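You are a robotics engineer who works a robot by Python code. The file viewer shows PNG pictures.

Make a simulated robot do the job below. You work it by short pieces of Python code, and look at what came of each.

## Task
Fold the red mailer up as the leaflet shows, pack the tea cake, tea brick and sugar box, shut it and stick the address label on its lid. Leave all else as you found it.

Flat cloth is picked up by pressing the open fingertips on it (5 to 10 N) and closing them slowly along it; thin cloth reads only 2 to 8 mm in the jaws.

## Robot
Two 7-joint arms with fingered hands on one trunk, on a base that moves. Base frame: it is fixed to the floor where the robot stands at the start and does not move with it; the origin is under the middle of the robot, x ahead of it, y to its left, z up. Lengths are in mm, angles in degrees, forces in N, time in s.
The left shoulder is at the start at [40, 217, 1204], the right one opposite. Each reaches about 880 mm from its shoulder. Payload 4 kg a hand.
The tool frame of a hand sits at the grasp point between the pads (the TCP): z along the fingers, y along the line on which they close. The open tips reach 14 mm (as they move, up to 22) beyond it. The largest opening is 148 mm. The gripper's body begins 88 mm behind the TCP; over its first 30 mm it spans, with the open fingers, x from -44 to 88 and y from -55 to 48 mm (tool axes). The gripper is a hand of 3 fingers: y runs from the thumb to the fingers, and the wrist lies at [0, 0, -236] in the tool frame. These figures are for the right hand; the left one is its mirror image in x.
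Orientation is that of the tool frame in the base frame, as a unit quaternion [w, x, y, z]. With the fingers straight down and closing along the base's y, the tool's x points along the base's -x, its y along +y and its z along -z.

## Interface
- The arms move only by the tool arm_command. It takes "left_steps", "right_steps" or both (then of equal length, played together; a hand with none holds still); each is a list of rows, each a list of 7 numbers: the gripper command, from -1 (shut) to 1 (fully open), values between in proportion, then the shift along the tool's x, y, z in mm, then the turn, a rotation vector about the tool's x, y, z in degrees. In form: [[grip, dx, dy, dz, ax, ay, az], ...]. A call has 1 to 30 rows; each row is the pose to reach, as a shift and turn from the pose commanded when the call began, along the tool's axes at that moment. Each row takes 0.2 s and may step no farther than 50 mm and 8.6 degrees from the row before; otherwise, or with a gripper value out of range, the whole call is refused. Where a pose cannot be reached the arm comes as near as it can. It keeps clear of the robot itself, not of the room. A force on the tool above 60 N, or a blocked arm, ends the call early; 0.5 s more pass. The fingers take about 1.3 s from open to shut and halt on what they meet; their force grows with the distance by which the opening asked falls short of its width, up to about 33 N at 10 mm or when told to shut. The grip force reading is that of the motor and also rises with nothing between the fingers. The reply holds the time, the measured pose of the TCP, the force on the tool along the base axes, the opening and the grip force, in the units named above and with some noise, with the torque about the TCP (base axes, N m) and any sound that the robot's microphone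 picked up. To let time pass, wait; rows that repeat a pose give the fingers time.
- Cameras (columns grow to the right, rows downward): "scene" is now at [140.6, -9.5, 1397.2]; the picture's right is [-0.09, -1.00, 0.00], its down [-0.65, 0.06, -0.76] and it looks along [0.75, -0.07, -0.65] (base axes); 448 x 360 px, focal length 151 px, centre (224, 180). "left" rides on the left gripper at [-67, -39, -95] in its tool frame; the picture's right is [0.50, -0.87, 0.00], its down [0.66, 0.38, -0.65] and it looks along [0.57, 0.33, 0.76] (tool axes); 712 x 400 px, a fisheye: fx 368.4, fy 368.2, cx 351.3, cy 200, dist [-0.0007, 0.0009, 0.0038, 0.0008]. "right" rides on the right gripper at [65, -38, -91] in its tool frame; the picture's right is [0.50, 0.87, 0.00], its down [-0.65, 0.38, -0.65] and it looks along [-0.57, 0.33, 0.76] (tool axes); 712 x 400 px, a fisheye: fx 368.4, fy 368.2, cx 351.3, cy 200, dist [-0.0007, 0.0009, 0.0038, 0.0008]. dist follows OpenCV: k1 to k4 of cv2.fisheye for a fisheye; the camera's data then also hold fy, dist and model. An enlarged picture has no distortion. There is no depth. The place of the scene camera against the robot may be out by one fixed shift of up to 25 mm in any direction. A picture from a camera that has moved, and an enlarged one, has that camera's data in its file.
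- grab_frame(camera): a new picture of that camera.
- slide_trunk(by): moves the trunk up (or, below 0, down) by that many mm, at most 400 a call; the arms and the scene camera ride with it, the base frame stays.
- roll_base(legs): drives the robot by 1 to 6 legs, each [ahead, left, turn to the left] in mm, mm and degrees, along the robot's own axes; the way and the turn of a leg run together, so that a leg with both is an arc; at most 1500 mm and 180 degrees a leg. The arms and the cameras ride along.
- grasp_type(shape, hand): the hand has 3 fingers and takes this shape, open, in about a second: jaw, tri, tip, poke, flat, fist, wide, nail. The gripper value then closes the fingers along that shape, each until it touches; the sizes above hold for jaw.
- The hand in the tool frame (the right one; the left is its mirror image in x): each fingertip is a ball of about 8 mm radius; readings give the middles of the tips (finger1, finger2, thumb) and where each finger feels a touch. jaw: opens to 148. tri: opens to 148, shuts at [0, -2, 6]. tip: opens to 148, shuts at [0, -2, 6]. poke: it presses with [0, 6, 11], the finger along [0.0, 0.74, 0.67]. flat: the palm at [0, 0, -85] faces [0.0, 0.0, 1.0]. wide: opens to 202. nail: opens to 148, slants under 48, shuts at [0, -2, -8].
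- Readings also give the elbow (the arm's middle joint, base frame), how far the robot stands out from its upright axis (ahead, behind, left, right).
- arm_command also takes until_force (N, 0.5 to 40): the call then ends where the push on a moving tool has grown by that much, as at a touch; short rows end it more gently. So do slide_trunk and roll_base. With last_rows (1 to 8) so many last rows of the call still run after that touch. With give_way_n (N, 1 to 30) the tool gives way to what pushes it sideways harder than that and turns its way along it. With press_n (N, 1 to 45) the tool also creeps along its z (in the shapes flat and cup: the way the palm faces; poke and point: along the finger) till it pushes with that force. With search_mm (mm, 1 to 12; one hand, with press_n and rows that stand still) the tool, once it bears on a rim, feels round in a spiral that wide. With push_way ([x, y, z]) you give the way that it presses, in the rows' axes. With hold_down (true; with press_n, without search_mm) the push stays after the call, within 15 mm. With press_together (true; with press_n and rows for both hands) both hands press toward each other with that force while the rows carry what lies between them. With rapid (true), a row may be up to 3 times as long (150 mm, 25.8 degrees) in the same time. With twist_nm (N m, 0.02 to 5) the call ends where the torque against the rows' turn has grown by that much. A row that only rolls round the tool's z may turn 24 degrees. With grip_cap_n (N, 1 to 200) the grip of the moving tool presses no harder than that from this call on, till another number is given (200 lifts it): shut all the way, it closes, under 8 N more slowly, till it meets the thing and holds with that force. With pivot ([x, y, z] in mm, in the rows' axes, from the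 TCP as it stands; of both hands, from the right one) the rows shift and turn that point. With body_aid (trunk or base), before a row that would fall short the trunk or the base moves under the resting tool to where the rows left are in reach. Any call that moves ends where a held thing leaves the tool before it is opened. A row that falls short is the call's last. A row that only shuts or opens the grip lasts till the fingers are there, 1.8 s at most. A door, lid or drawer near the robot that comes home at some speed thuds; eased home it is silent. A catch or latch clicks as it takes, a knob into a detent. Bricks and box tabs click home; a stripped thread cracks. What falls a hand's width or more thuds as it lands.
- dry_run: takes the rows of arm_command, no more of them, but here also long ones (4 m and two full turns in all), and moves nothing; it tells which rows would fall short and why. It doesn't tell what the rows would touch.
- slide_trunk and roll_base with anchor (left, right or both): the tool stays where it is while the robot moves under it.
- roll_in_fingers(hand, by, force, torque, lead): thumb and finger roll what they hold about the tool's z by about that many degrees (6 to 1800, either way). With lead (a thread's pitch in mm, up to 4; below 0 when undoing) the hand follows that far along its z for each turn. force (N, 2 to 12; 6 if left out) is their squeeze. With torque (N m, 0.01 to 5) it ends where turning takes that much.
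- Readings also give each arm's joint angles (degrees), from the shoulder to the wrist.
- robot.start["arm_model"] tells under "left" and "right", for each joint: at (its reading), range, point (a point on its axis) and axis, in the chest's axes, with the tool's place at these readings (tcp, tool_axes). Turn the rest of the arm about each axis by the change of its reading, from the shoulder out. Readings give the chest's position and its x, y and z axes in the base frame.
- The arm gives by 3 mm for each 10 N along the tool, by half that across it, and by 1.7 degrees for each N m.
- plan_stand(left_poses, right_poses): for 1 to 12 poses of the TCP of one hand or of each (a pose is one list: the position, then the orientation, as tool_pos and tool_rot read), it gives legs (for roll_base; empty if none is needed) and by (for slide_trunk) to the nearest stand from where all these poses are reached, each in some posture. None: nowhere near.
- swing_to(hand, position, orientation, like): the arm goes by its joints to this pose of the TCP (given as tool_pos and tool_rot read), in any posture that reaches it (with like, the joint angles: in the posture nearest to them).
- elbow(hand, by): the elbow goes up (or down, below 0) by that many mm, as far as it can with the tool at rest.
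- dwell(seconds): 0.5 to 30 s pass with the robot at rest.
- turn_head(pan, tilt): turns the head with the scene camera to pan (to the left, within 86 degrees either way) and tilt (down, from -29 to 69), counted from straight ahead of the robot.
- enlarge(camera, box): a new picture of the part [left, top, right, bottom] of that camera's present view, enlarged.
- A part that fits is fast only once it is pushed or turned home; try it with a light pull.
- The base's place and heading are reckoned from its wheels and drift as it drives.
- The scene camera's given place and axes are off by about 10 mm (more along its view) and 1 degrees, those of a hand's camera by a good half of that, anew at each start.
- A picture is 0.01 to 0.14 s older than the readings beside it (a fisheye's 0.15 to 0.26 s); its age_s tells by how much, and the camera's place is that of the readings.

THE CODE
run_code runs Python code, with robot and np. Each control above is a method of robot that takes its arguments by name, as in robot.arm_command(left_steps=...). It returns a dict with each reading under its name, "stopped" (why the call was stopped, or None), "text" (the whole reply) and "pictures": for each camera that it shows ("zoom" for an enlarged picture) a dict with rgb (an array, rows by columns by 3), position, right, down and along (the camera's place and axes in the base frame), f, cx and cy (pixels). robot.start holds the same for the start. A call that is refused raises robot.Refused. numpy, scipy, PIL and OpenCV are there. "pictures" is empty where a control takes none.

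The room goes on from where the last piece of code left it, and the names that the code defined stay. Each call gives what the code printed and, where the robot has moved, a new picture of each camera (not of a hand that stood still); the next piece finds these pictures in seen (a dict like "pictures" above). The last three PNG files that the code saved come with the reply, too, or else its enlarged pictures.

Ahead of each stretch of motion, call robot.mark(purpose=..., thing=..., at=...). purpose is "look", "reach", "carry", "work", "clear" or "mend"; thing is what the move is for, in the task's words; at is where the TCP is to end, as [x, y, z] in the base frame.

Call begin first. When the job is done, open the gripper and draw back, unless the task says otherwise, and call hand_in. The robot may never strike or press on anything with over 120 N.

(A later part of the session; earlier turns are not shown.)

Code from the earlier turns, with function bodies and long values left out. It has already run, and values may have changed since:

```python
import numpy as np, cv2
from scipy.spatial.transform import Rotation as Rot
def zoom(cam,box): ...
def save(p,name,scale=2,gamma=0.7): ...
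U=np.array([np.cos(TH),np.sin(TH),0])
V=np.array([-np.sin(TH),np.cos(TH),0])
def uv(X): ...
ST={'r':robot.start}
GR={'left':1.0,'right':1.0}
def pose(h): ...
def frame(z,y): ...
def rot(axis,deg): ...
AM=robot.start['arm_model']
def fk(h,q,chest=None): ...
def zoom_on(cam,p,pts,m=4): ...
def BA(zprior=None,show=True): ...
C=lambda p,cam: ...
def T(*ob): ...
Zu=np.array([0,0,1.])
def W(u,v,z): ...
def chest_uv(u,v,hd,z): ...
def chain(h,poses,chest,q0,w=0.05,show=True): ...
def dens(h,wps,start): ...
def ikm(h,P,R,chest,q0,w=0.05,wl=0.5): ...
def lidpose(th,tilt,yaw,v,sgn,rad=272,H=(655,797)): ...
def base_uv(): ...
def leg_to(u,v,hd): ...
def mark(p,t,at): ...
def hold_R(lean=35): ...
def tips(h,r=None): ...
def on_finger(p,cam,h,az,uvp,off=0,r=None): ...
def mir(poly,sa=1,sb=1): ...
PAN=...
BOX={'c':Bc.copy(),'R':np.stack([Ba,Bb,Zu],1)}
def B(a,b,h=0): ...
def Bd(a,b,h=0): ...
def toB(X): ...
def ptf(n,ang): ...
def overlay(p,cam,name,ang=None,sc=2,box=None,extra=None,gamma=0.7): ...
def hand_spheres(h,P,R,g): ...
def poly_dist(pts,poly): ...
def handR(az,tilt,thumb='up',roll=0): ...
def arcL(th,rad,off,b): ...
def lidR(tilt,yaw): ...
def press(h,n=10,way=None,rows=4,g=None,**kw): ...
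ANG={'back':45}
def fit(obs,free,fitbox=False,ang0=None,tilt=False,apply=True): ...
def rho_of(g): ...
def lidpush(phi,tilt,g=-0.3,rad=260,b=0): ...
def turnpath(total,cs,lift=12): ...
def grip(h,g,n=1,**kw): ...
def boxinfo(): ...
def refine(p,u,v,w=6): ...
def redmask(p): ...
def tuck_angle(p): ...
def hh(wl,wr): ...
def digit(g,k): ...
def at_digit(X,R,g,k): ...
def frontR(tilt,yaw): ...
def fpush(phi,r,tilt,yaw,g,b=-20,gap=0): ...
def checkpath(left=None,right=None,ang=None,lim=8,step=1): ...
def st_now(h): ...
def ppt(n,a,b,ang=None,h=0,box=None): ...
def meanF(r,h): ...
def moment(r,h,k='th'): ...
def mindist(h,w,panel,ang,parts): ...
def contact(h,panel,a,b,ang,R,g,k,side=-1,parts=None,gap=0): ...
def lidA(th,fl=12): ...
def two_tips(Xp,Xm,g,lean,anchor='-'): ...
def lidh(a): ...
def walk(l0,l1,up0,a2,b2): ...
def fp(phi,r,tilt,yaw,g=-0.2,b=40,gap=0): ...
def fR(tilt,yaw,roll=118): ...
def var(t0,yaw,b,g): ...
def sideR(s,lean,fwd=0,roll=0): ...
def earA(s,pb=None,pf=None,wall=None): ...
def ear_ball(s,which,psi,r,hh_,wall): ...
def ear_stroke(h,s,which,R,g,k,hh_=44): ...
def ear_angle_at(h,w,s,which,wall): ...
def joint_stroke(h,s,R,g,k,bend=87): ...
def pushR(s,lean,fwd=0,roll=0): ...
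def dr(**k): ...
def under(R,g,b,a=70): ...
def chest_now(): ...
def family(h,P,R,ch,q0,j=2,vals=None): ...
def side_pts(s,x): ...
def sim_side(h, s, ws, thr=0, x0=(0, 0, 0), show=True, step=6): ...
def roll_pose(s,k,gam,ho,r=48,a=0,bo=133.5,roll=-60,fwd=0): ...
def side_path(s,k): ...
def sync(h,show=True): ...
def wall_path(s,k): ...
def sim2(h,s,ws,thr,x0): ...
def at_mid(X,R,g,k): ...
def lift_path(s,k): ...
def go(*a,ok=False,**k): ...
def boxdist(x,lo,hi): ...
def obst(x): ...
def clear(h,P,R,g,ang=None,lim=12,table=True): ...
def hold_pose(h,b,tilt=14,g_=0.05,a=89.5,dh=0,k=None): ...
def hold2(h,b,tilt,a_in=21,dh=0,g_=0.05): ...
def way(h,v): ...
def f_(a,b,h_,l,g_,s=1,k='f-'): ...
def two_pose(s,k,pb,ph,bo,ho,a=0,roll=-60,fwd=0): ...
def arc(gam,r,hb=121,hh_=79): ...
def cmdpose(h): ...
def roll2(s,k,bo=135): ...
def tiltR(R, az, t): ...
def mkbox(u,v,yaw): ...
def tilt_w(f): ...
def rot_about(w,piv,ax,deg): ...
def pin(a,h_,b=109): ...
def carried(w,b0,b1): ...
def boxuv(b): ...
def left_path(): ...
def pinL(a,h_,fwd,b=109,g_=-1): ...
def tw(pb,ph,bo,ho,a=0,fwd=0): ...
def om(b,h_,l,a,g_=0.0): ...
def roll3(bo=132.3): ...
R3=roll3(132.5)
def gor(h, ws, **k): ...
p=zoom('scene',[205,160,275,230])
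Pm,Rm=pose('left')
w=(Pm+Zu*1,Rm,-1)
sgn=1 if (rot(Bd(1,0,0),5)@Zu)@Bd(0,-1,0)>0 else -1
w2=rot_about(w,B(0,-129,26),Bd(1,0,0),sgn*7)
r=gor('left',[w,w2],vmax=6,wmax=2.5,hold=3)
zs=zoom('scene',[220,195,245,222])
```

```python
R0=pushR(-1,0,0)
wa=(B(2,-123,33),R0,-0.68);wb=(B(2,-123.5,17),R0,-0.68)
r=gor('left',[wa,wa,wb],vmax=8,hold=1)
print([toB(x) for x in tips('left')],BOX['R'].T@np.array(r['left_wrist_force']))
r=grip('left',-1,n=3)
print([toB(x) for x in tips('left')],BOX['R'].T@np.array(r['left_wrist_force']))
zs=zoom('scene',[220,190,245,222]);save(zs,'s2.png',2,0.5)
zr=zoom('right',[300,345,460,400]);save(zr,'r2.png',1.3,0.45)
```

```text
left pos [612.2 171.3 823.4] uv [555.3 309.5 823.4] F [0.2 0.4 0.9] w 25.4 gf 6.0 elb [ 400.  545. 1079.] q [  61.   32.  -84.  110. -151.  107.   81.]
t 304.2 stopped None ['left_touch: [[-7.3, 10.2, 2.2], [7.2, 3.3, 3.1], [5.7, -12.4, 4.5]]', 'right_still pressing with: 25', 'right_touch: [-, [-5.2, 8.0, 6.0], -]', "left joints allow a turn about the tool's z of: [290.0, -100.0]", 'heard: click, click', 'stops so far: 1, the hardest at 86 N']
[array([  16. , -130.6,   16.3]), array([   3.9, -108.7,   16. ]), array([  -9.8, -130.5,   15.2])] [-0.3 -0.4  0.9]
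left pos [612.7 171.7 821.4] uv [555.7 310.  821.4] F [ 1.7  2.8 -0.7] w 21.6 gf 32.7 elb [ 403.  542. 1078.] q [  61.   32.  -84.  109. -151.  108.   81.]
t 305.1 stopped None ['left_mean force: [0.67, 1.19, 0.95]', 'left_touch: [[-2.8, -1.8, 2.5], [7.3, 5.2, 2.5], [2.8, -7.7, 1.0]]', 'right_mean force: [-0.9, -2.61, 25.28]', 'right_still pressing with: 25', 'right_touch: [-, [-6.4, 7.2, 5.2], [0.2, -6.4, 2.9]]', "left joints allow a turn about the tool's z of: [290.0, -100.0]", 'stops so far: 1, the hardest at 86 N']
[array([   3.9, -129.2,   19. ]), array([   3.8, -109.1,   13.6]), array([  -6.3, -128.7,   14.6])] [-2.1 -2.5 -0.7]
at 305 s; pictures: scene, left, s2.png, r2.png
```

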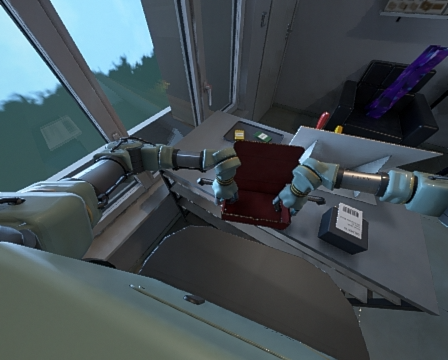

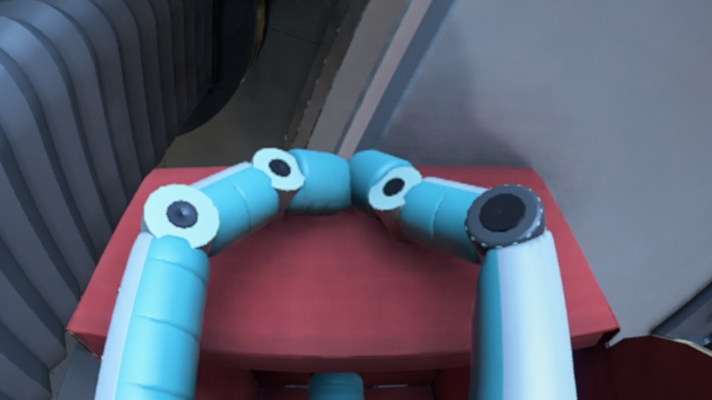

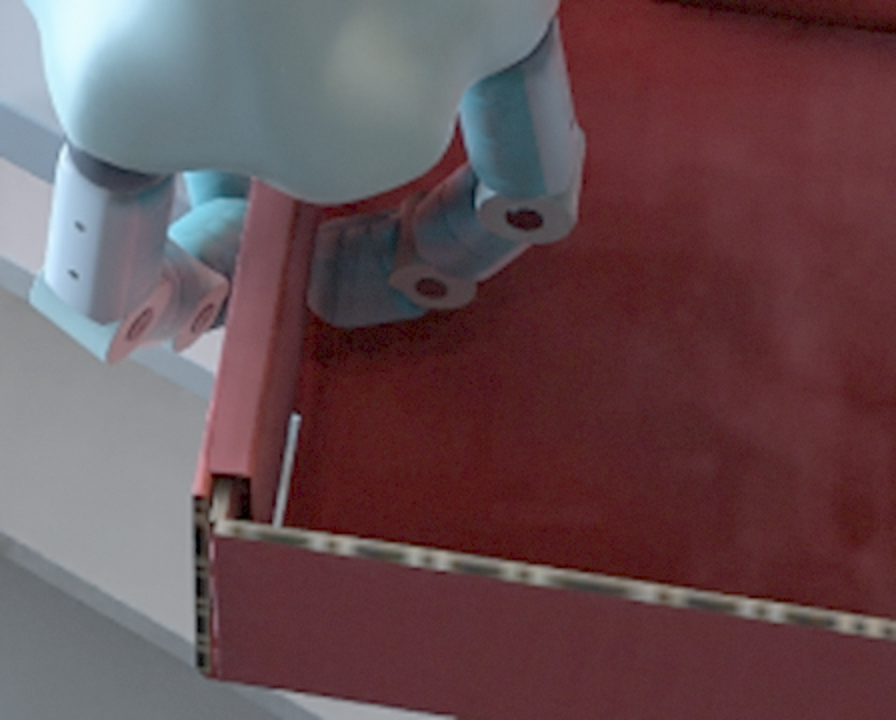

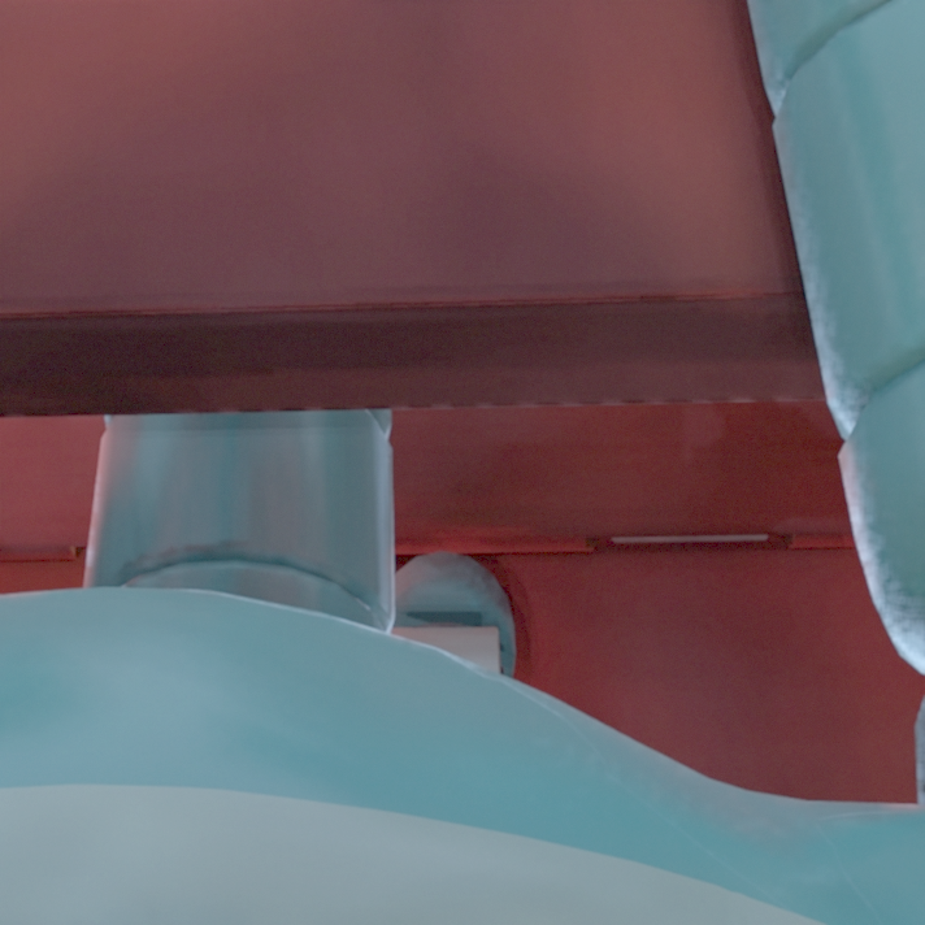

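```python
ANG.update(sideM=90,spineM=80,innerM=100,fearM=90,bearM=90,front=85,back=85,lid=11)
def vertR(ydir,lean=0,toward=180):
    # vertical hand, y axis (thumb->fingers) at azimuth ydir from U; wrist leaned toward azimuth 'toward'
    y=np.cos(np.radians(ydir))*U+np.sin(np.radians(ydir))*V;R=frame(-Zu,y);d=np.cos(np.radians(toward))*U+np.sin(np.radians(toward))*V
    return rot(np.cross(Zu,d),lean+1e-9)@R
print(vertR(180)[:,1]@U,vertR(180)[:,2])
def best_ik(h,P,R,ch,seeds):
    lo,hi=np.array(AM[h]['range']).T;res=[]
    for q0 in seeds:
        q,e,ea=ikm(h,P,R,ch,q0);res.append((e+ea,-np.minimum(q-lo,hi-q).min(),q))
    res.sort(key=lambda x:(round(x[0]),x[1]));return res[0]
seeds=[np.array([60,30,-80,100,-140,100,40.]),np.array([85,0,-100,30,-100,100,0.])]
for (bu,bv,hd,cz),(xu,xv,xy) in [((272,230,-25,1130),(660,165,-12)),((272,250,-35,1130),(660,165,-12)),((272,250,-35,1200),(660,165,-12)),((272,280,-40,1160),(660,165,-12))]:
    ch=chest_uv(bu,bv,hd,cz);bx=mkbox(xu,xv,xy);pt=lambda a,b,h_:bx['c']+bx['R']@np.array([a,b,h_])
    T_={'cake':(W(965,355,818),vertR(120+xy,8,180)),'brick':(W(1058,345,818),vertR(166,3,175)),'sugar':(W(997,472,818),vertR(117)),
        'cakeP':(pt(-36,0,18),vertR(120+xy,8,180)),'brickP':(pt(22,-50,16),vertR(180+xy)),'sugarP':(pt(22,48,16),vertR(180+xy))}
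    print((bu,bv,hd,cz),uv(ch[0]+ch[1]@np.array([35,217,0])).round())
    for k,(P,R) in T_.items():
        e,m,q=best_ik('left',P,R,ch,seeds);print('   ',k,round(e,1),round(-m),q.round(),uv(fk('left',q,ch)[2][3]).round())
```

```text
-1.0 [ 0. -0. -1.]
(272, 230, -25, 1130) [ 398.  411. 1130.]
    cake 0.0 37 [  92.   50. -110.   77. -114.   80.  -42.] [ 740.  541. 1131.]
    brick 5.0 10 [  81.   24.  -75.   12. -132.   96.  -31.] [ 760.  376. 1087.]
    sugar 0.1 40 [  79.   53.  -84.   51. -124.  101.  -71.] [ 732.  554. 1087.]
    cakeP 0.0 22 [  91.   29. -107.  122. -134.   95.   19.] [ 764.  407. 1128.]
    brickP 0.0 12 [  77.   40.  -91.  132. -138.  109.   71.] [ 752.  478. 1065.]
    sugarP 0.0 23 [  78.   23.  -91.  121. -138.  110.   75.] [ 755.  372. 1059.]
(272, 250, -35, 1130) [ 428.  406. 1130.]
    cake 0.0 38 [  93.   64. -109.   86. -118.   82.  -37.] [ 759.  560. 1130.]
    brick 0.0 37 [  86.   46. -104.   39. -106.   89.  -12.] [ 791.  446. 1107.]
    sugar 0.0 41 [  74.   68.  -80.   64. -123.   99.  -63.] [ 744.  585. 1091.]
    cakeP 0.0 17 [  90.   38. -106.  127. -136.   98.   24.] [ 793.  395. 1124.]
    brickP 0.0 6 [  75.   48.  -89.  138. -140.  110.   77.] [ 782.  464. 1062.]
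    sugarP 0.0 18 [  76.   31.  -89.  126. -140.  112.   81.] [ 782.  356. 1054.]
(272, 250, -35, 1200) [ 428.  406. 1200.]
    cake 0.0 38 [  83.   62. -109.   82. -117.   71.  -33.] [ 764.  545. 1169.]
    brick 0.1 26 [  70.   40.  -73.   28. -128.   91.  -19.] [ 782.  419. 1111.]
    sugar 0.0 44 [  64.   65.  -77.   58. -120.   89.  -61.] [ 746.  570. 1127.]
    cakeP 0.0 20 [  82.   36. -111.  122. -144.   92.   27.] [ 789.  388. 1148.]
    brickP 0.1 12 [  68.   47.  -96.  132. -147.  101.   79.] [ 773.  465. 1097.]
    sugarP 0.0 19 [  70.   31.  -95.  121. -145.  104.   82.] [ 772.  361. 1085.]
(272, 280, -40, 1160) [ 441.  422. 1160.]
    cake 0.0 38 [  88.   68. -109.   88. -119.   78.  -31.] [ 776.  566. 1147.]
    brick 0.0 42 [  83.   51. -103.   44. -106.   85.   -6.] [ 802.  463. 1124.]
    sugar 0.0 44 [  66.   73.  -77.   68. -120.   93.  -56.] [ 756.  601. 1113.]
    cakeP 0.0 19 [  86.   39. -107.  125. -140.   97.   28.] [ 804.  386. 1132.]
    brickP 0.1 8 [  71.   49.  -91.  136. -144.  107.   81.] [ 794.  456. 1075.]
    sugarP 0.0 21 [  72.   32.  -90.  123. -143.  110.   83.] [ 787.  353. 1064.]
at 305 s; pictures: none, as the robot has not moved
```

```python
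def arm_spheres(h,q,ch):
    P,R,pts=fk(h,q,ch);S=[]
    for t in np.linspace(0,1,7):S.append(('upper',pts[1]*(1-t)+pts[3]*t,66))
    for t in np.linspace(0,1,7):S.append(('fore',pts[3]*(1-t)+pts[5]*t,68-16*min(1,t*2.5)))
    S.append(('wrist',pts[5],62));S.append(('wrist',pts[6],52));return S
def arm_clear(h,q,ch,box,names=('lid','tuck','flapP','flapM')):
    S=arm_spheres(h,q,ch);X=np.array([box['R'].T@(s[1]-box['c']) for s in S]);rad=np.array([s[2] for s in S]);best=(1e9,)
    for n in names:
        Rn,t=ptf(n,ANG);d=poly_dist((X-t)@Rn,PAN[n][3])-rad;i=d.argmin();best=min(best,(round(d[i]),n,S[i][0]))
    for s in S:
        d=obst(s[1]);best=min(best,(round(d['STAND']-s[2]),'STAND',s[0]))
    return best
lo,hi=np.array(AM['left']['range']).T
for (bu,bv,hd,cz),(xu,xv,xy) in [((272,240,-31,1190),(665,165,-15)),((272,240,-31,1190),(680,200,-35)),((272,240,-31,1190),(740,290,-90))]:
    ch=chest_uv(bu,bv,hd,cz);bx=mkbox(xu,xv,xy);pt=lambda a,b,h_:bx['c']+bx['R']@np.array([a,b,h_])
    T_={'brick':(W(1058,345,818),vertR(166,3,175)),'cakeP':(pt(-36,0,18),vertR(120+xy,8,180+xy)),'brickP':(pt(22,-50,16),vertR(180+xy)),'sugarP':(pt(22,48,16),vertR(180+xy))}
    print((xu,xv,xy))
    for k,(P,R) in T_.items():
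        e,m,q=best_ik('left',P,R,ch,seeds[:1]);row=[]
        for q2,e2,el in family('left',P,R,ch,q,0,[q[0],q[0]+15,q[0]+30,q[0]+45]):row.append((int(q2[0]),int(el[2]),int(np.minimum(q2-lo,hi-q2).min()),round(e2),arm_clear('left',q2,ch,bx)))
        print('  ',k,row)
```

```text
(665, 165, -15)
   brick [(74, 1112, 8, 2, (54, 'flapM', 'fore')), (82, 1178, -34, 28, (78, 'tuck', 'fore')), (86, 1204, -33, 63, (94, 'tuck', 'fore')), (89, 1221, -32, 101, (102, 'STAND', 'wrist'))]
   cakeP [(76, 1115, 17, 0, (-4, 'tuck', 'fore')), (91, 1186, 22, 0, (-11, 'tuck', 'fore')), (106, 1270, 2, 0, (-4, 'tuck', 'fore')), (118, 1332, -42, 9, (1, 'tuck', 'wrist'))]
   brickP [(63, 1070, 13, 0, (26, 'tuck', 'wrist')), (78, 1128, 13, 0, (23, 'tuck', 'fore')), (93, 1194, 13, 0, (14, 'tuck', 'fore')), (108, 1277, -3, 0, (14, 'tuck', 'fore'))]
   sugarP [(66, 1061, 15, 0, (1, 'tuck', 'fore')), (81, 1135, 23, 0, (-16, 'tuck', 'fore')), (96, 1217, 18, 0, (1, 'tuck', 'fore')), (111, 1304, -4, 0, (23, 'tuck', 'fore'))]
(680, 200, -35)
   brick [(74, 1112, 8, 2, (55, 'flapM', 'fore')), (82, 1178, -34, 28, (72, 'tuck', 'fore')), (86, 1204, -33, 63, (84, 'tuck', 'fore')), (89, 1221, -32, 101, (94, 'tuck', 'fore'))]
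   cakeP [(76, 1120, 18, 0, (1, 'tuck', 'wrist')), (91, 1186, 20, 0, (1, 'tuck', 'wrist')), (106, 1266, 1, 0, (1, 'tuck', 'wrist')), (118, 1335, -36, 12, (0, 'tuck', 'wrist'))]
   brickP [(64, 1088, 15, 0, (26, 'tuck', 'wrist')), (79, 1138, 15, 0, (26, 'tuck', 'wrist')), (94, 1195, 15, 0, (26, 'tuck', 'wrist')), (109, 1272, -4, 0, (26, 'tuck', 'wrist'))]
   sugarP [(67, 1073, 16, 0, (26, 'tuck', 'wrist')), (82, 1141, 16, 0, (26, 'tuck', 'wrist')), (97, 1219, 15, 0, (26, 'tuck', 'wrist')), (112, 1308, -8, 0, (26, 'tuck', 'wrist'))]
(740, 290, -90)
   brick [(74, 1112, 8, 2, (76, 'tuck', 'fore')), (82, 1178, -34, 28, (85, 'tuck', 'fore')), (86, 1204, -33, 63, (92, 'tuck', 'fore')), (89, 1221, -32, 101, (96, 'tuck', 'fore'))]
   cakeP [(76, 1135, 21, 0, (1, 'tuck', 'wrist')), (91, 1181, 21, 0, (1, 'tuck', 'wrist')), (106, 1242, 3, 0, (1, 'tuck', 'wrist')), (118, 1333, -32, 9, (1, 'tuck', 'wrist'))]
   brickP [(70, 1125, 30, 0, (26, 'tuck', 'wrist')), (85, 1165, 30, 0, (26, 'tuck', 'wrist')), (100, 1212, 14, 0, (26, 'tuck', 'wrist')), (115, 1288, -14, 0, (26, 'tuck', 'wrist'))]
   sugarP [(68, 1119, 10, 0, (26, 'tuck', 'wrist')), (83, 1157, 10, 0, (26, 'tuck', 'wrist')), (98, 1205, 10, 0, (26, 'tuck', 'wrist')), (113, 1281, -13, 0, (26, 'tuck', 'wrist'))]
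at 305 s; pictures: none, as the robot has not moved
```

```python
B0=dict(BOX);x0=boxuv(B0);x1=np.array([688,195,-30.]);sync('left');sync('right')
wl=(pose('left')[0]+Zu*0.5,pose('left')[1],-1);wr=(pose('right')[0]+Zu*1.5,pose('right')[1],-1)
ts=(0.0,0.2,0.4,0.6,0.8,1)
DL=[carried(wl,B0,mkbox(*(x0+(x1-x0)*t))) for t in ts];DR=[carried(wr,B0,mkbox(*(x0+(x1-x0)*t))) for t in ts]
for t,a_,b_ in zip(ts,DL,DR):
    bx=mkbox(*(x0+(x1-x0)*t));BOX.update(bx)
    pts=[ppt(n,*c) for n in ('lid','tuck','flapP','flapM','base') for c in PAN[n][3]]+[ppt('lid',-a,b) for a in (155,310) for b in (-60,0,60)]
    print(t,{k:round(min(obst(x)[k] for x in pts)) for k in ('DISP','STAND')},[c for c in clear('left',*a_)+clear('right',*b_) if c[0].isupper() and not c.startswith('TABLE')])
BOX.update(B0);t=dr(left=DL,right=DR);print(t)
if 'every row' in t:
    mark('carry','red mailer',DL[-1][0])
    r=go(left=DL,right=DR,vmax=22,wmax=4,ok=True)
    BOX.update(mkbox(*x1));print([toB(x) for x in tips('left')],[toB(x) for x in tips('right')])
    p=zoom('scene',[190,90,340,240]);save(p,'s1.png',2);overlay(p,'scene','s1o.png')
```

```text
sync left [-0.  0.  0.]
sync right [ -2.    0.2 -11. ]
0.0 {'DISP': 110, 'STAND': 81} []
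0.2 {'DISP': 109, 'STAND': 89} []
0.4 {'DISP': 93, 'STAND': 85} []
0.6 {'DISP': 83, 'STAND': 72} []
0.8 {'DISP': 77, 'STAND': 56} []
1 {'DISP': 77, 'STAND': 46} []
every row is in reach
left pos [795.9 120.5 822. ] uv [745.8 303.  822. ] F [ 0.7 -0.5  0.7] w 22.1 gf 32.9 elb [ 499.  423. 1128.] q [  73.   10.  -91.   54. -129.   92.    6.]
right pos [628.7 -64.6 816.1] uv [626.4  84.  816.1] F [-0.3 -1.3  3.3] w 11.4 gf 33.3 elb [ 602. -187. 1119.] q [  70.   30.  -98.  105. -141.   94.  130.]
t 309.6 stopped None ['left_touch: [-, [7.4, 6.6, 2.7], [0.9, -7.8, 0.5]]', 'right_touch: [-, [-6.1, 6.8, 6.5], -]', "left joints allow a turn about the tool's z of: [180.0, -180.0]", "right joints allow a turn about the tool's z of: [60.0, -330.0]", 'stops so far: 1, the hardest at 86 N']
[array([   4.7, -128.8,   19.5]), array([   5.2, -109.1,   15.2]), array([  -4.2, -127. ,   16.3])] [array([ -0.5, 132.6,   8.6]), array([ -1. , 113.7,   7.6]), array([ -9.6, 132.2,   8.9])]
at 310 s; pictures: scene, right, left, s1.png, s1o.png
```

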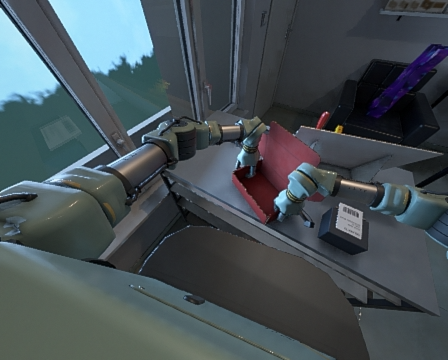

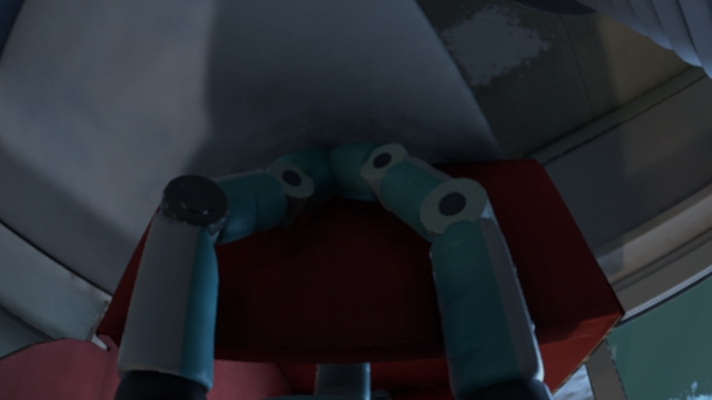

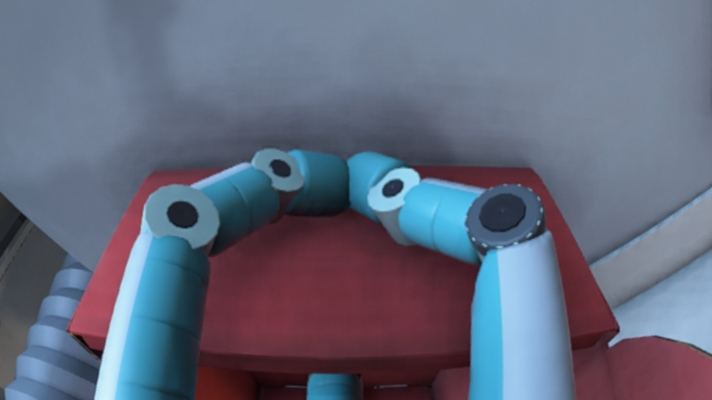

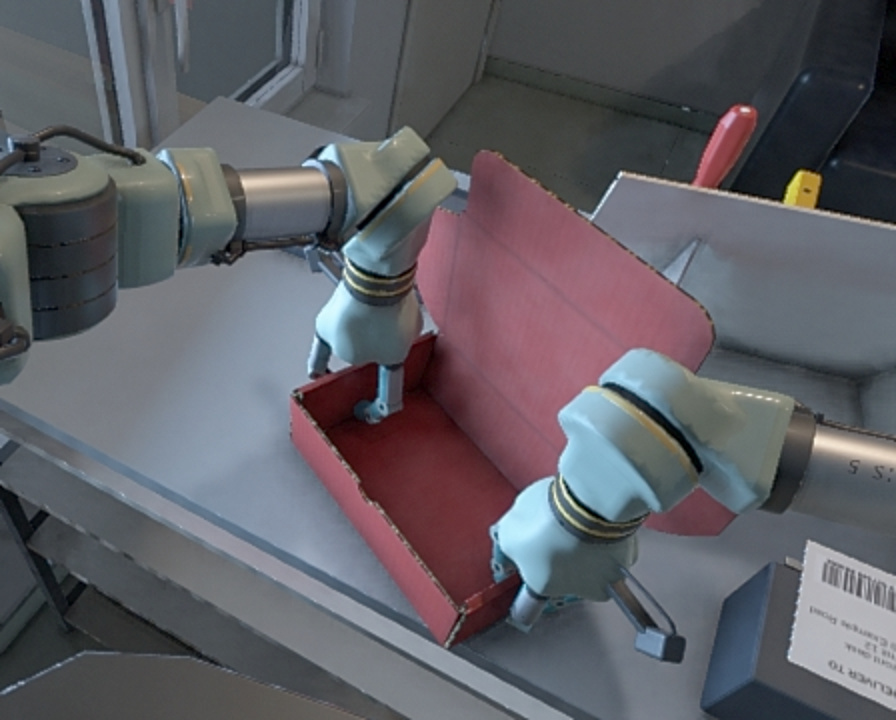

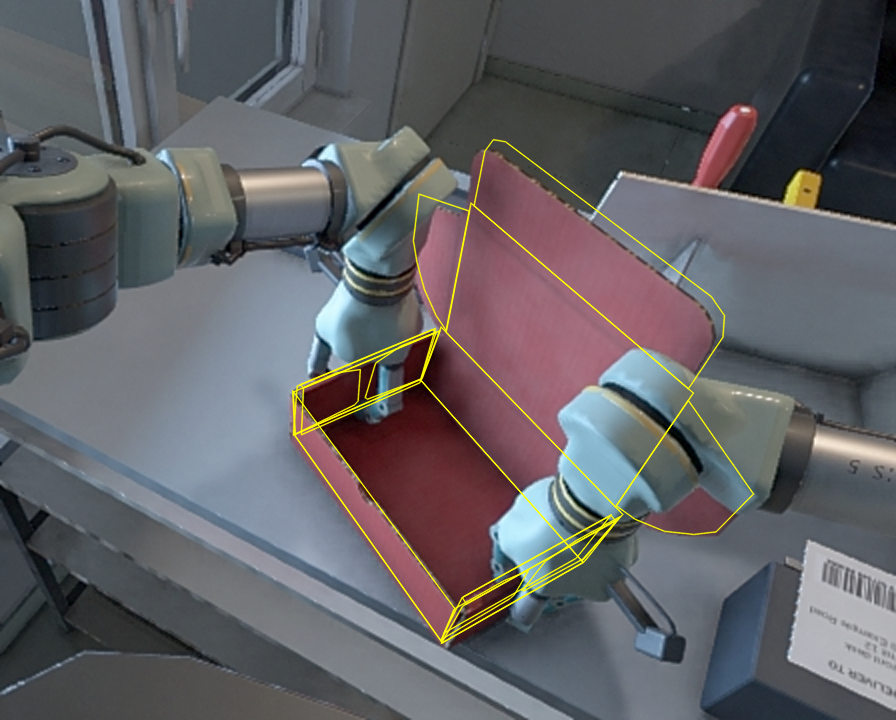

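```python
import inspect
for k,v in PAN.items(): print(k,v)
p=robot.grab_frame(camera='scene')['pictures']['scene']
overlay(p,'scene','s.png',sc=3)
```

```text
base (None, None, None, [(-78, -122.5), (78, -122.5), (78, 122.5), (-78, 122.5)])
front ('base', (78, 0), (1, 0), [(78, -121), (152.3, -121), (152.3, 121), (78, 121)])
back ('base', (-78, 0), (-1, 0), [(-78, -121), (-155, -121), (-155, 121), (-78, 121)])
lid ('back', (-155, 0), (-1, 0), [(-155, -113), (-310, -113), (-310, 113), (-155, 113)])
tuck ('lid', (-310, 0), (-1, 0), [(-310, -109), (-360, -109), (-373, -103), (-378, -91), (-378, 91), (-373, 103), (-360, 109), (-310, 109)])
fearP ('front', (0, 120.5), (0, 1), [(81, 120.5), (81, 191), (85, 195), (135.5, 195), (148, 168), (150.5, 120.5)])
bearP ('back', (0, 120.5), (0, 1), [(-81, 120.5), (-81, 191), (-85, 195), (-135.5, 195), (-148, 168), (-150.5, 120.5)])
sideP ('base', (0, 122.5), (0, 1), [(-79, 122.5), (79, 122.5), (79, 198.5), (-79, 198.5)])
spineP ('sideP', (0, 198.5), (0, 1), [(-75.5, 198.5), (75.5, 198.5), (75.5, 204), (-75.5, 204)])
innerP ('spineP', (0, 204), (0, 1), [(-75.5, 204), (75.5, 204), (73, 278), (-73, 278)])
flapP ('lid', (0, 113), (0, 1), [(-157, 113), (-163, 131), (-180, 153), (-203, 169), (-223, 178), (-277, 178), (-302, 113)])
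fearM ('front', (0, -120.5), (0, -1), [(81, -120.5), (81, -191), (85, -195), (135.5, -195), (148, -168), (150.5, -120.5)])
bearM ('back', (0, -120.5), (0, -1), [(-81, -120.5), (-81, -191), (-85, -195), (-135.5, -195), (-148, -168), (-150.5, -120.5)])
sideM ('base', (0, -122.5), (0, -1), [(-79, -122.5), (79, -122.5), (79, -198.5), (-79, -198.5)])
spineM ('sideM', (0, -198.5), (0, -1), [(-75.5, -198.5), (75.5, -198.5), (75.5, -204), (-75.5, -204)])
innerM ('spineM', (0, -204), (0, -1), [(-75.5, -204), (75.5, -204), (73, -278), (-73, -278)])
flapM ('lid', (0, -113), (0, -1), [(-157, -113), (-163, -131), (-180, -153), (-203, -169), (-223, -178), (-277, -178), (-302, -113)])
at 310 s; pictures: s.png
```

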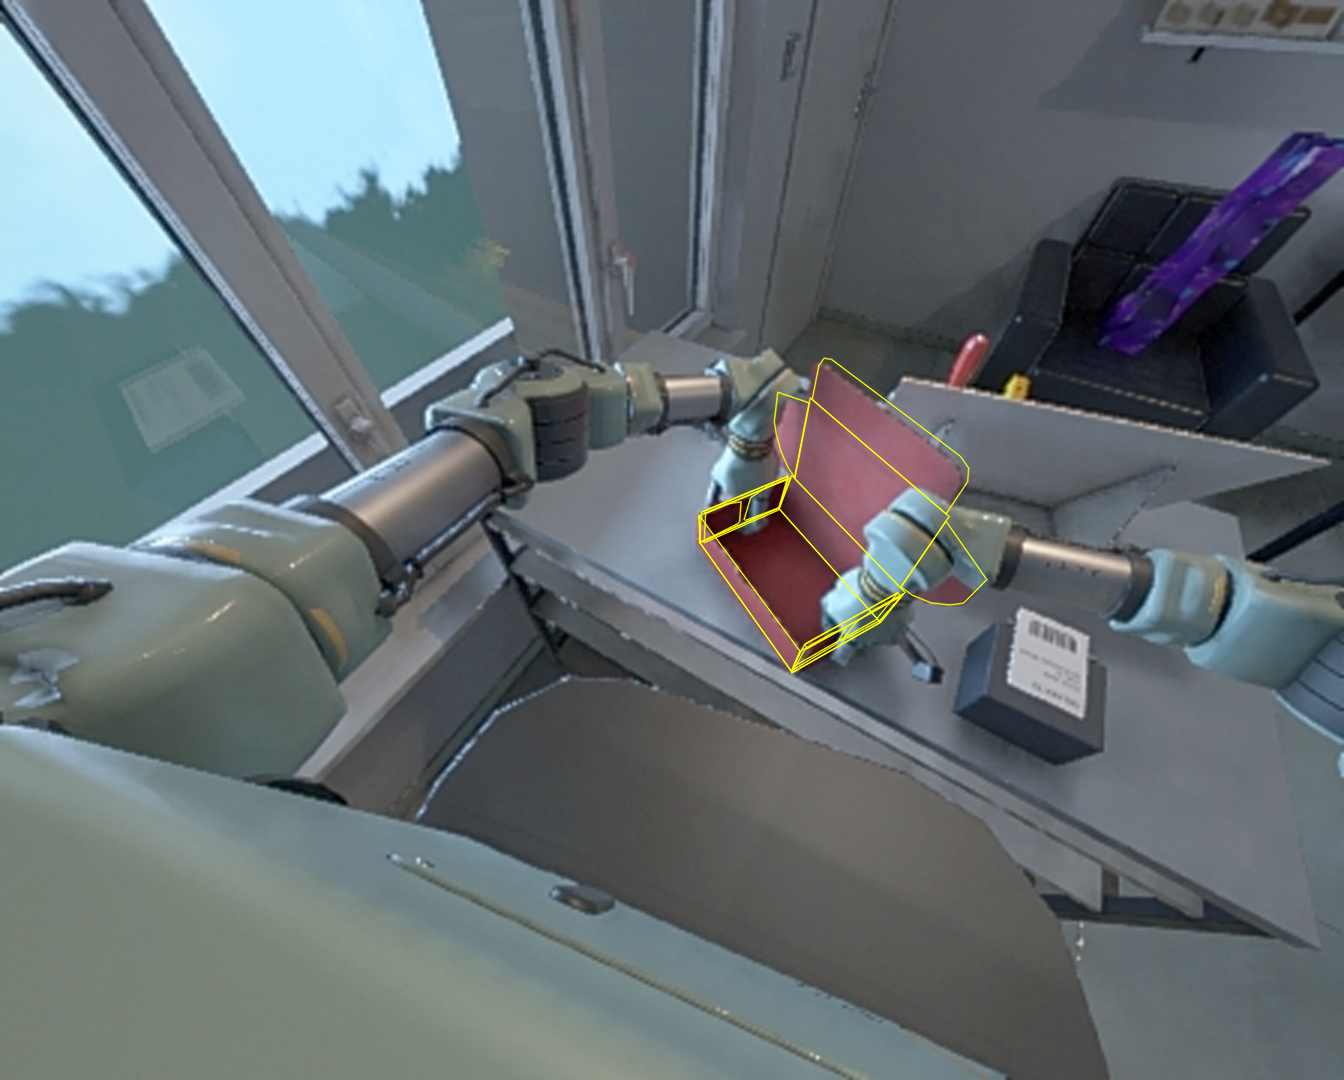

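```python
sync('left');sync('right')
PL,RL=cmdpose('left');PR,RR=cmdpose('right')
print(toB(PL),toB(PR),[toB(t) for t in tips('left')],[toB(t) for t in tips('right')])
ang=dict(ANG);ang['lid']=14
RC=vertR(90,8,180)
print(Rot.from_matrix(RL.T@RC).as_rotvec(degrees=True))
Lw=[(PL,RL,-0.5),(PL+Zu*80,RL,-0.5),(PL+Zu*110+Bd(10,-50,0),RL,-0.4),(W(770,470,960),RC,-0.2)]
Rw=[(PR,RR,-0.5),(PR+Zu*80,RR,-0.5),(PR+Zu*120+Bd(30,30,0),RR,-0.5),(W(530,-90,1030),RR,-0.5)]
checkpath(Lw,Rw,ang)
print(dr(left=Lw,right=Rw))
```

```text
sync left [-0.  0.  0.]
sync right [ 0.  0. -0.]
[   3.9 -122.4   17.8] [ -2.2 127.   11.9] [array([   4.7, -128.8,   19.5]), array([   5.2, -109.1,   15.2]), array([  -4.2, -127. ,   16.3])] [array([ -0.5, 132.6,   8.6]), array([ -1. , 113.7,   7.6]), array([ -9.6, 132.2,   8.9])]
[ 6.3 -6.4 90.4]
20 steps
   (0, ['l:base+:f1tip=4', 'l:tuck+:wrist=3', 'l:fearM-:f2tip=4', 'l:bearM-:thtip=5', 'l:sideM-:f2tip=2', 'l:sideM-:thtip=3', 'l:TABLE:thtip=6', 'r:base+:f1tip=8', 'r:base+:f2tip=-2', 'r:tuck+:wrist=2', 'r:fearP-:f1tip=7', 'r:sideP-:f1tip=5', 'r:innerP-:f2tip=6', 'r:TABLE:f1tip=0'])
   (1, ['l:tuck+:wrist=3', 'l:fearM-:f2tip=4', 'l:bearM-:thtip=5', 'l:sideM-:f2tip=2', 'l:sideM-:thtip=3', 'r:tuck+:wrist=2', 'r:fearP-:f1tip=7', 'r:sideP-:f1tip=5', 'r:innerP-:f2tip=6'])
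   (2, ['l:tuck+:wrist=3', 'l:fearM-:f2tip=4', 'l:bearM-:thtip=5', 'l:sideM-:f2tip=2', 'l:sideM-:thtip=3', 'r:tuck+:wrist=2', 'r:fearP-:f1tip=7', 'r:sideP-:f1tip=5', 'r:innerP-:f2tip=6'])
   (3, ['l:fearM-:f2tip=5', 'l:bearM-:thtip=6', 'l:sideM-:f2tip=2', 'l:sideM-:thtip=3', 'l:spineM-:f22=4', 'l:spineM-:th2=5', 'r:tuck+:wrist=5', 'r:fearP-:f1tip=7', 'r:sideP-:f1tip=5', 'r:spineP-:f12=8', 'r:innerP-:f2tip=6'])
   (4, ['r:sideP-:f1tip=8'])
every row is in reach
at 310 s; pictures: scene
```

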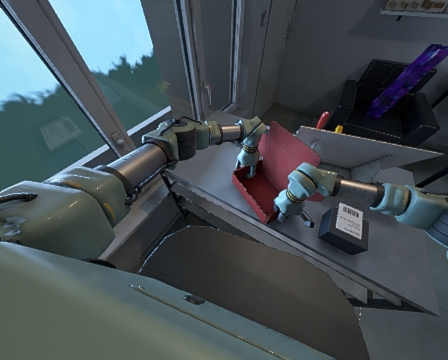

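```python
qL=np.array(ST['r']['left_joint angles']);print(qL,np.array(AM['left']['range']))
yaw=-30
rs=np.random.RandomState(0);lo,hi=np.array(AM['left']['range']).T
for stand in [(272,250,-35,1160),(272,250,-30,1160)]:
    ch=chest_uv(*stand);print(stand)
    for nm,P,R in [('cake pick 210',W(965,355,816),vertR(210,5,150)),('cake pick 180',W(965,355,816),vertR(180,5,120)),('cake pick 240',W(965,355,816),vertR(240,5,180)),('cake pick 150',W(965,355,816),vertR(150,0,90)),
                   ('cake place',B(-36,0,15),vertR(210,8,150)),('brick pick',W(1058,345,816),vertR(166,3,175)),('brick place',B(22,-50,15),vertR(150,3,159)),('sugar pick',W(997,472,816),vertR(117)),('sugar place',B(22,48,15),vertR(150))]:
        q,e,ea=ikm('left',P,R,ch,qL);print('  ',nm,round(e,1),round(ea,1),q.round(),np.minimum(q-lo,hi-q).min().round(),arm_clear('left',q,ch,BOX))
print(clear('left',B(-36,0,15),vertR(210,8,150),0,ang))
```

```text
[  73.     9.5  -90.6   53.8 -129.1   92.     5.7] [[ -66.  170.]
 [ -23.  147.]
 [-147.  147.]
 [   2.  144.]
 [-164.  164.]
 [-164.  164.]
 [-172.  172.]]
(272, 250, -35, 1160)
   cake pick 210 0.0 0.0 [  67.   64.  -77.   80. -128.   92.   54.] 36.0 (65, 'flapM', 'wrist')
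   cake pick 180 0.0 0.0 [  70.   64.  -81.   78. -122.   89.   23.] 42.0 (75, 'flapM', 'wrist')
   cake pick 240 0.0 0.0 [  64.   62.  -72.   81. -134.   97.   83.] 30.0 (59, 'flapM', 'wrist')
   cake pick 150 0.0 0.0 [  75.   61.  -88.   74. -122.   93.   -9.] 42.0 (77, 'flapM', 'wrist')
   cake place 0.0 0.0 [  65.   46.  -80.  126. -154.  112.  106.] 10.0 (1, 'tuck', 'wrist')
   brick pick 0.0 0.0 [  77.   44.  -85.   36. -121.   92.  -15.] 34.0 (74, 'flapM', 'fore')
   brick place 0.0 0.0 [  69.   56.  -89.  134. -145.  105.   51.] 10.0 (38, 'tuck', 'wrist')
   sugar pick 0.0 0.0 [  76.   67.  -90.   62. -115.   90.  -60.] 49.0 (166, 'flapM', 'wrist')
   sugar place 0.0 0.0 [  70.   39.  -89.  129. -145.  111.   59.] 15.0 (26, 'tuck', 'wrist')
(272, 250, -30, 1160)
   cake pick 210 0.0 0.0 [  69.   55.  -77.   75. -130.   94.   51.] 34.0 (65, 'flapM', 'wrist')
   cake pick 180 0.0 0.0 [  72.   56.  -81.   73. -124.   92.   20.] 40.0 (75, 'flapM', 'wrist')
   cake pick 240 0.0 0.0 [  66.   54.  -71.   76. -138.  100.   80.] 26.0 (59, 'flapM', 'wrist')
   cake pick 150 0.0 0.0 [  77.   52.  -89.   69. -122.   94.  -11.] 42.0 (76, 'flapM', 'fore')
   cake place 0.0 0.0 [  67.   40.  -82.  122. -153.  112.  103.] 11.0 (1, 'tuck', 'wrist')
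   brick pick 0.3 0.1 [  78.   30.  -84.   15. -121.   93.  -26.] 13.0 (48, 'flapM', 'fore')
   brick place 0.0 0.0 [  71.   50.  -90.  131. -145.  105.   48.] 13.0 (38, 'tuck', 'wrist')
   sugar pick 0.0 0.0 [  77.   59.  -91.   56. -116.   92.  -63.] 48.0 (164, 'flapM', 'fore')
   sugar place 0.0 0.0 [  71.   33.  -90.  125. -144.  111.   55.] 19.0 (26, 'tuck', 'wrist')
['base+:f1tip=4', 'base+:f2tip=-5', 'base+:thtip=4', 'back+:f12=11', 'back+:th2=11', 'lid+:wrist=7', 'tuck+:wrist=-2', 'TABLE:f2tip=-3']
at 310 s; pictures: none, as the robot has not moved
```

```python
PW,RW=W(775,450,950),vertR(195,4,150)
q=qL
for t in np.linspace(0,1,6):
    s=np.array([175,87,13.3,1230])*(1-t)+np.array([272,245,-35,1200])*t;ch=chest_uv(*s)
    q,e,ea=ikm('left',PW,RW,ch,q);pts=fk('left',q,ch)[2];print(s.round(),q.round(),round(e,1),'elb',uv(pts[3]).round(),arm_clear('left',q,ch,BOX))
for z in (1230,1200,1160):
  ch=chest_uv(272,245,-35,z);print(z)
  for nm,P,R in [('cake pick 210',W(965,355,816),vertR(210,5,150)),('up',W(850,420,930),vertR(210,5,150)),('up2',B(0,-100,130),vertR(210,8,150)),('cake place',B(-36,0,15),vertR(210,8,150)),('brick pick',W(1058,345,816),vertR(166,3,175)),('brick up',B(22,-50,125),vertR(150,3,159)),('brick place',B(22,-50,15),vertR(150,3,159)),('sugar pick',W(997,472,816),vertR(117)),('sugar place',B(22,48,15),vertR(150))]:
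        q,e,ea=ikm('left',P,R,ch,qL);print('  ',nm,round(e,1),round(ea,1),q.round(),np.minimum(q-lo,hi-q).min().round(),uv(fk('left',q,ch)[2][3]).round())
print(ST['r']['text'])
```

```text
[ 175.   87.   13. 1230.] [  85.   20.  -88.   44. -123.  100.   -5.] 0.0 elb [ 483.  481. 1201.] (154, 'flapM', 'wrist')
[ 194.  119.    4. 1224.] [  83.   40.  -86.   72. -126.  102.   12.] 0.0 elb [ 503.  566. 1194.] (154, 'flapM', 'wrist')
[ 214.  150.   -6. 1218.] [  82.   55.  -84.   91. -128.  103.   24.] 0.0 elb [ 533.  619. 1189.] (154, 'flapM', 'wrist')
[ 233.  182.  -16. 1212.] [  80.   70.  -82.  106. -128.  104.   34.] 0.0 elb [ 565.  658. 1190.] (154, 'flapM', 'wrist')
[ 253.  213.  -25. 1206.] [  78.   83.  -82.  119. -126.  102.   44.] 0.0 elb [ 599.  686. 1197.] (154, 'flapM', 'wrist')
[ 272.  245.  -35. 1200.] [  78.   96.  -83.  129. -125.   99.   53.] 0.0 elb [ 631.  705. 1206.] (154, 'flapM', 'wrist')
1230
   cake pick 210 0.0 0.0 [  59.   60.  -75.   74. -126.   82.   55.] 38.0 [ 749.  545. 1132.]
   up 0.0 0.0 [  73.   85.  -85.  113. -125.   90.   67.] 31.0 [ 684.  661. 1216.]
   up2 0.0 0.0 [  63.   67.  -73.  136. -145.  109.   97.] 8.0 [ 742.  575. 1163.]
   cake place 0.0 0.0 [  57.   46.  -83.  120. -158.  103.  108.] 6.0 [ 757.  463. 1083.]
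   brick pick 0.3 0.1 [  70.   35.  -80.   14. -117.   84.  -25.] 12.0 [ 779.  379. 1129.]
   brick up 0.0 0.0 [  73.   58.  -85.  137. -141.  110.   48.] 7.0 [ 768.  520. 1171.]
   brick place 0.0 0.0 [  62.   55.  -94.  128. -151.   95.   54.] 13.0 [ 758.  514. 1121.]
   sugar pick 0.0 0.0 [  65.   63.  -87.   54. -111.   81.  -61.] 52.0 [ 750.  555. 1153.]
   sugar place 0.0 0.0 [  64.   39.  -95.  123. -150.  101.   61.] 14.0 [ 768.  411. 1098.]
1200
   cake pick 210 0.0 0.0 [  63.   62.  -76.   77. -127.   86.   55.] 37.0 [ 750.  552. 1118.]
   up 0.0 0.0 [  77.   86.  -83.  114. -126.   97.   64.] 30.0 [ 681.  664. 1192.]
   up2 0.0 0.0 [  67.   67.  -70.  137. -142.  114.   95.] 7.0 [ 745.  574. 1144.]
   cake place 0.0 0.0 [  60.   46.  -82.  123. -156.  107.  107.] 8.0 [ 763.  463. 1069.]
   brick pick 0.0 0.0 [  72.   41.  -82.   28. -119.   88.  -18.] 26.0 [ 783.  417. 1117.]
   brick up 0.0 0.0 [  77.   58.  -84.  138. -137.  113.   48.] 6.0 [ 771.  519. 1158.]
   brick place 0.0 0.0 [  65.   56.  -93.  131. -149.   99.   52.] 13.0 [ 761.  517. 1106.]
   sugar pick 0.0 0.0 [  69.   65.  -88.   58. -113.   85.  -60.] 51.0 [ 749.  565. 1140.]
   sugar place 0.0 0.0 [  67.   39.  -93.  126. -148.  105.   60.] 16.0 [ 774.  411. 1082.]
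1160
   cake pick 210 0.0 0.0 [  67.   64.  -77.   80. -127.   92.   54.] 37.0 [ 751.  559. 1097.]
   up 0.0 0.0 [  81.   86.  -80.  114. -126.  106.   60.] 30.0 [ 681.  665. 1158.]
   up2 0.0 0.0 [  73.   67.  -68.  137. -138.  120.   93.] 7.0 [ 749.  571. 1123.]
   cake place 0.0 0.0 [  64.   47.  -80.  126. -154.  112.  106.] 10.0 [ 771.  461. 1049.]
   brick pick 0.0 0.0 [  77.   45.  -85.   36. -121.   92.  -15.] 34.0 [ 787.  438. 1100.]
   brick up 0.0 0.0 [  83.   58.  -81.  139. -132.  117.   46.] 5.0 [ 774.  517. 1142.]
   brick place 0.0 0.0 [  69.   57.  -89.  135. -145.  104.   51.] 9.0 [ 765.  519. 1083.]
   sugar pick 0.0 0.0 [  75.   68.  -90.   62. -115.   90.  -61.] 49.0 [ 746.  575. 1120.]
   sugar place 0.0 0.0 [  70.   40.  -89.  129. -145.  111.   59.] 15.0 [ 780.  409. 1061.]
clock: 309.6
left_tool_pos: [795.9, 120.5, 822.0]
left_tool_rot: [-0.001, -0.623, 0.782, 0.0]
left_wrist_force: [0.7, -0.5, 0.7]
left_wrist_torque: [-0.02, 0.0, 0.19]
left_width: 22.1
left_gripper_force: 32.9
left_shape: jaw
left_fingertips: [[-5.9, -2.6, -1.8], [10.8, 7.8, 2.6], [0.2, -9.4, 1.4]]
left_touch: [-, [7.4, 6.6, 2.7], [0.9, -7.8, 0.5]]
left_joint angles: [73.0, 9.5, -90.6, 53.8, -129.1, 92.0, 5.7]
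left_elbow: [583.9, 295.0, 1128.0]
right_tool_pos: [628.7, -64.6, 816.1]
right_tool_rot: [0.005, -0.096, 0.995, -0.003]
right_wrist_force: [-0.3, -1.3, 3.3]
right_wrist_torque: [0.09, -0.06, -0.11]
right_width: 11.4
right_gripper_force: 33.3
right_shape: jaw
right_fingertips: [[5.6, -1.9, 3.2], [-10.1, 8.7, 4.3], [0.0, -9.1, 3.0]]
right_touch: [-, [-6.1, 6.8, 6.5], -]
right_joint angles: [70.5, 29.5, -97.6, 105.3, -140.6, 93.9, 129.9]
right_elbow: [541.4, -322.6, 1118.8]
left joints allow a turn about the tool's z of: [180.0, -180.0]
right joints allow a turn about the tool's z of: [60.0, -330.0]
trunk travel left (down, up): [-406.0, 100.0]
robot x, y, heading: [190.1, 46.3, -0.1]
stands out: [680.0, 276.0, 315.0, 435.0]
chest position: [197.8, 48.6, 1234.8]
chest axes: [[1.0, -0.0032, -0.005], [0.0032, 1.0, 0.0004], [0.005, -0.0004, 1.0]]
head pan, tilt: [17.9, 52.1]
stops so far: 1, the hardest at 86 N
at 310 s; pictures: none, as the robot has not moved
```

```python
Lw=[(PL+Bd(0,-3,1),RL,-0.38),(PL+Bd(2,-5,80),RL,-0.38),(PL+Bd(10,-50,115),RL,-0.3),(PW,RW,0.0)]
Rw=[(PR+Bd(0,3,2),RR,-0.38),(PR+Bd(6,4,88),RR,-0.38),(PR+Bd(30,30,130),RR,-0.38),(W(520,-90,1030),RR,-0.38)]
checkpath(Lw,Rw,ang);print(dr(left=Lw,right=Rw))
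mark('clear','red mailer',PW)
r=go(left=Lw[:1],right=Rw[:1],hold=2,ok=True)
r=go(left=Lw[1:],right=Rw[1:],vmax=35)
```

```text
16 steps
   (0, ['l:base+:f1tip=5', 'l:tuck+:wrist=4', 'l:sideM-:f2tip=8', 'l:TABLE:thtip=7', 'r:base+:f2tip=-0', 'r:tuck+:wrist=3', 'r:innerP-:f2tip=8', 'r:TABLE:f1tip=2'])
   (1, ['l:tuck+:wrist=5', 'r:tuck+:wrist=4', 'r:innerP-:f2tip=7'])
   (2, ['l:tuck+:wrist=6', 'r:tuck+:wrist=6', 'r:innerP-:f2tip=7'])
   (3, ['r:innerP-:f2tip=7'])
right hand would fall short: row 11 (row 11: joint 4 at its end (1 is at the shoulder); short by 30.0 mm and 0.0 degrees; the last pose is in reach with the trunk moved by -100.0 mm; with body_aid the
left pos [797.5 123.4 822.5] uv [746.7 306.2 822.5] F [-0.1 -0.7 -0.1] w 47.7 gf 0.1 elb [ 497.  422. 1129.] q [  73.   10.  -91.   53. -129.   92.    5.]
right pos [627.8 -67.4 816.9] uv [626.2  81.  816.9] F [-0.4  0.2  2.2] w 49.4 gf 0.1 elb [ 604. -189. 1121.] q [  71.   30.  -98.  106. -141.   94.  130.]
t 310.9 stopped None ['left_mean force: [-0.15, -0.29, 0.02]', 'right_mean force: [-0.07, 0.21, 1.57]', 'right_touch: [-, [-29.9, 21.7, 14.0], -]', "left joints allow a turn about the tool's z of: [180.0, -180.0]", "right joints allow a turn about the tool's z of: [60.0, -330.0]", 'stops so far: 1, the hardest at 86 N']
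left pos [858.3 258.1 950.2] uv [774.3 451.3 950.2] F [-0.3  1.5 -0.1] w 73.8 gf 0.1 elb [ 479.  498. 1209.] q [  85.   22.  -89.   50. -122.   98.   -2.]
right pos [ 503.  -186.6 1015.8] uv [ 532.7  -64.  1015.8] F [ 1.2 -0.2  0. ] w 46.4 gf 0.1 elb [ 546. -341. 1246.] q [  92.   57.  -88.  145. -124.  112.  130.]
t 313.8 stopped None ['right hand out of reach, approached as far as the arm can: row 11 (row 11: joint 4 at its end (1 is at the shoulder); short by 32.0 mm and 0.0 degrees)', "left joints allow a turn about the tool's z of: [170.0, -190.0]", "right joints allow a turn about the tool's z of: [80.0, -310.0]", 'stops so far: 1, the hardest at 86 N']
at 314 s; pictures: scene, right, left
```

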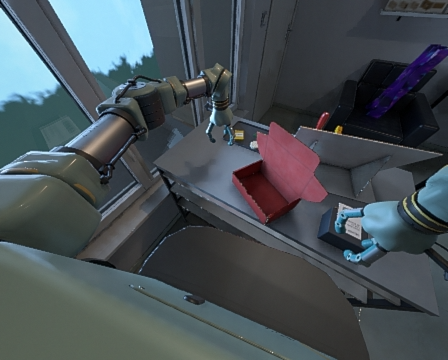

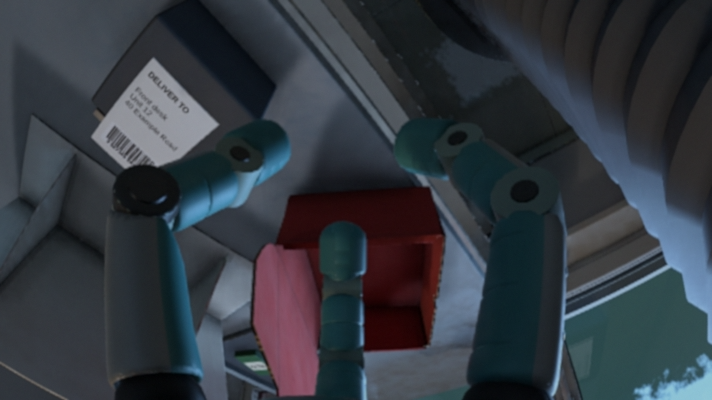

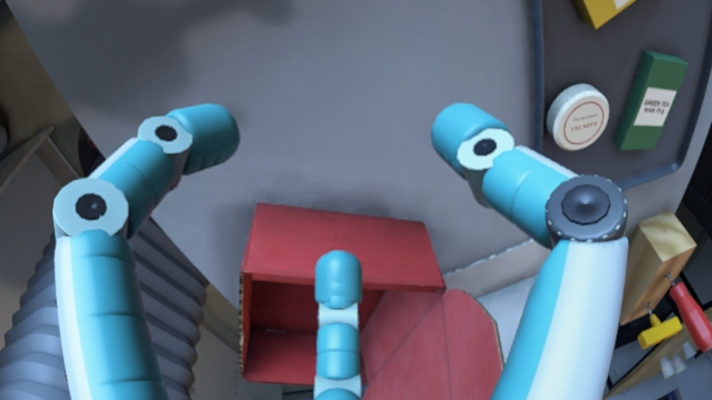

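```python
sync('right')
zl1=zoom('left',[500,0,712,200]);save(zl1,'a.png',1.5);print(zl1['rgb'].shape)
zs1=zoom('scene',[215,105,345,235]);save(zs1,'b.png',1.5);print(zs1['rgb'].shape)
pl0=seen['left'];pr0=seen['right']
overlay(zs1,'scene','c.png',sc=1.5)
```

```text
sync right [ 0.  0. -0.]
(712, 712, 3)
(360, 448, 3)
at 314 s; pictures: scene, a.png, b.png, c.png
```

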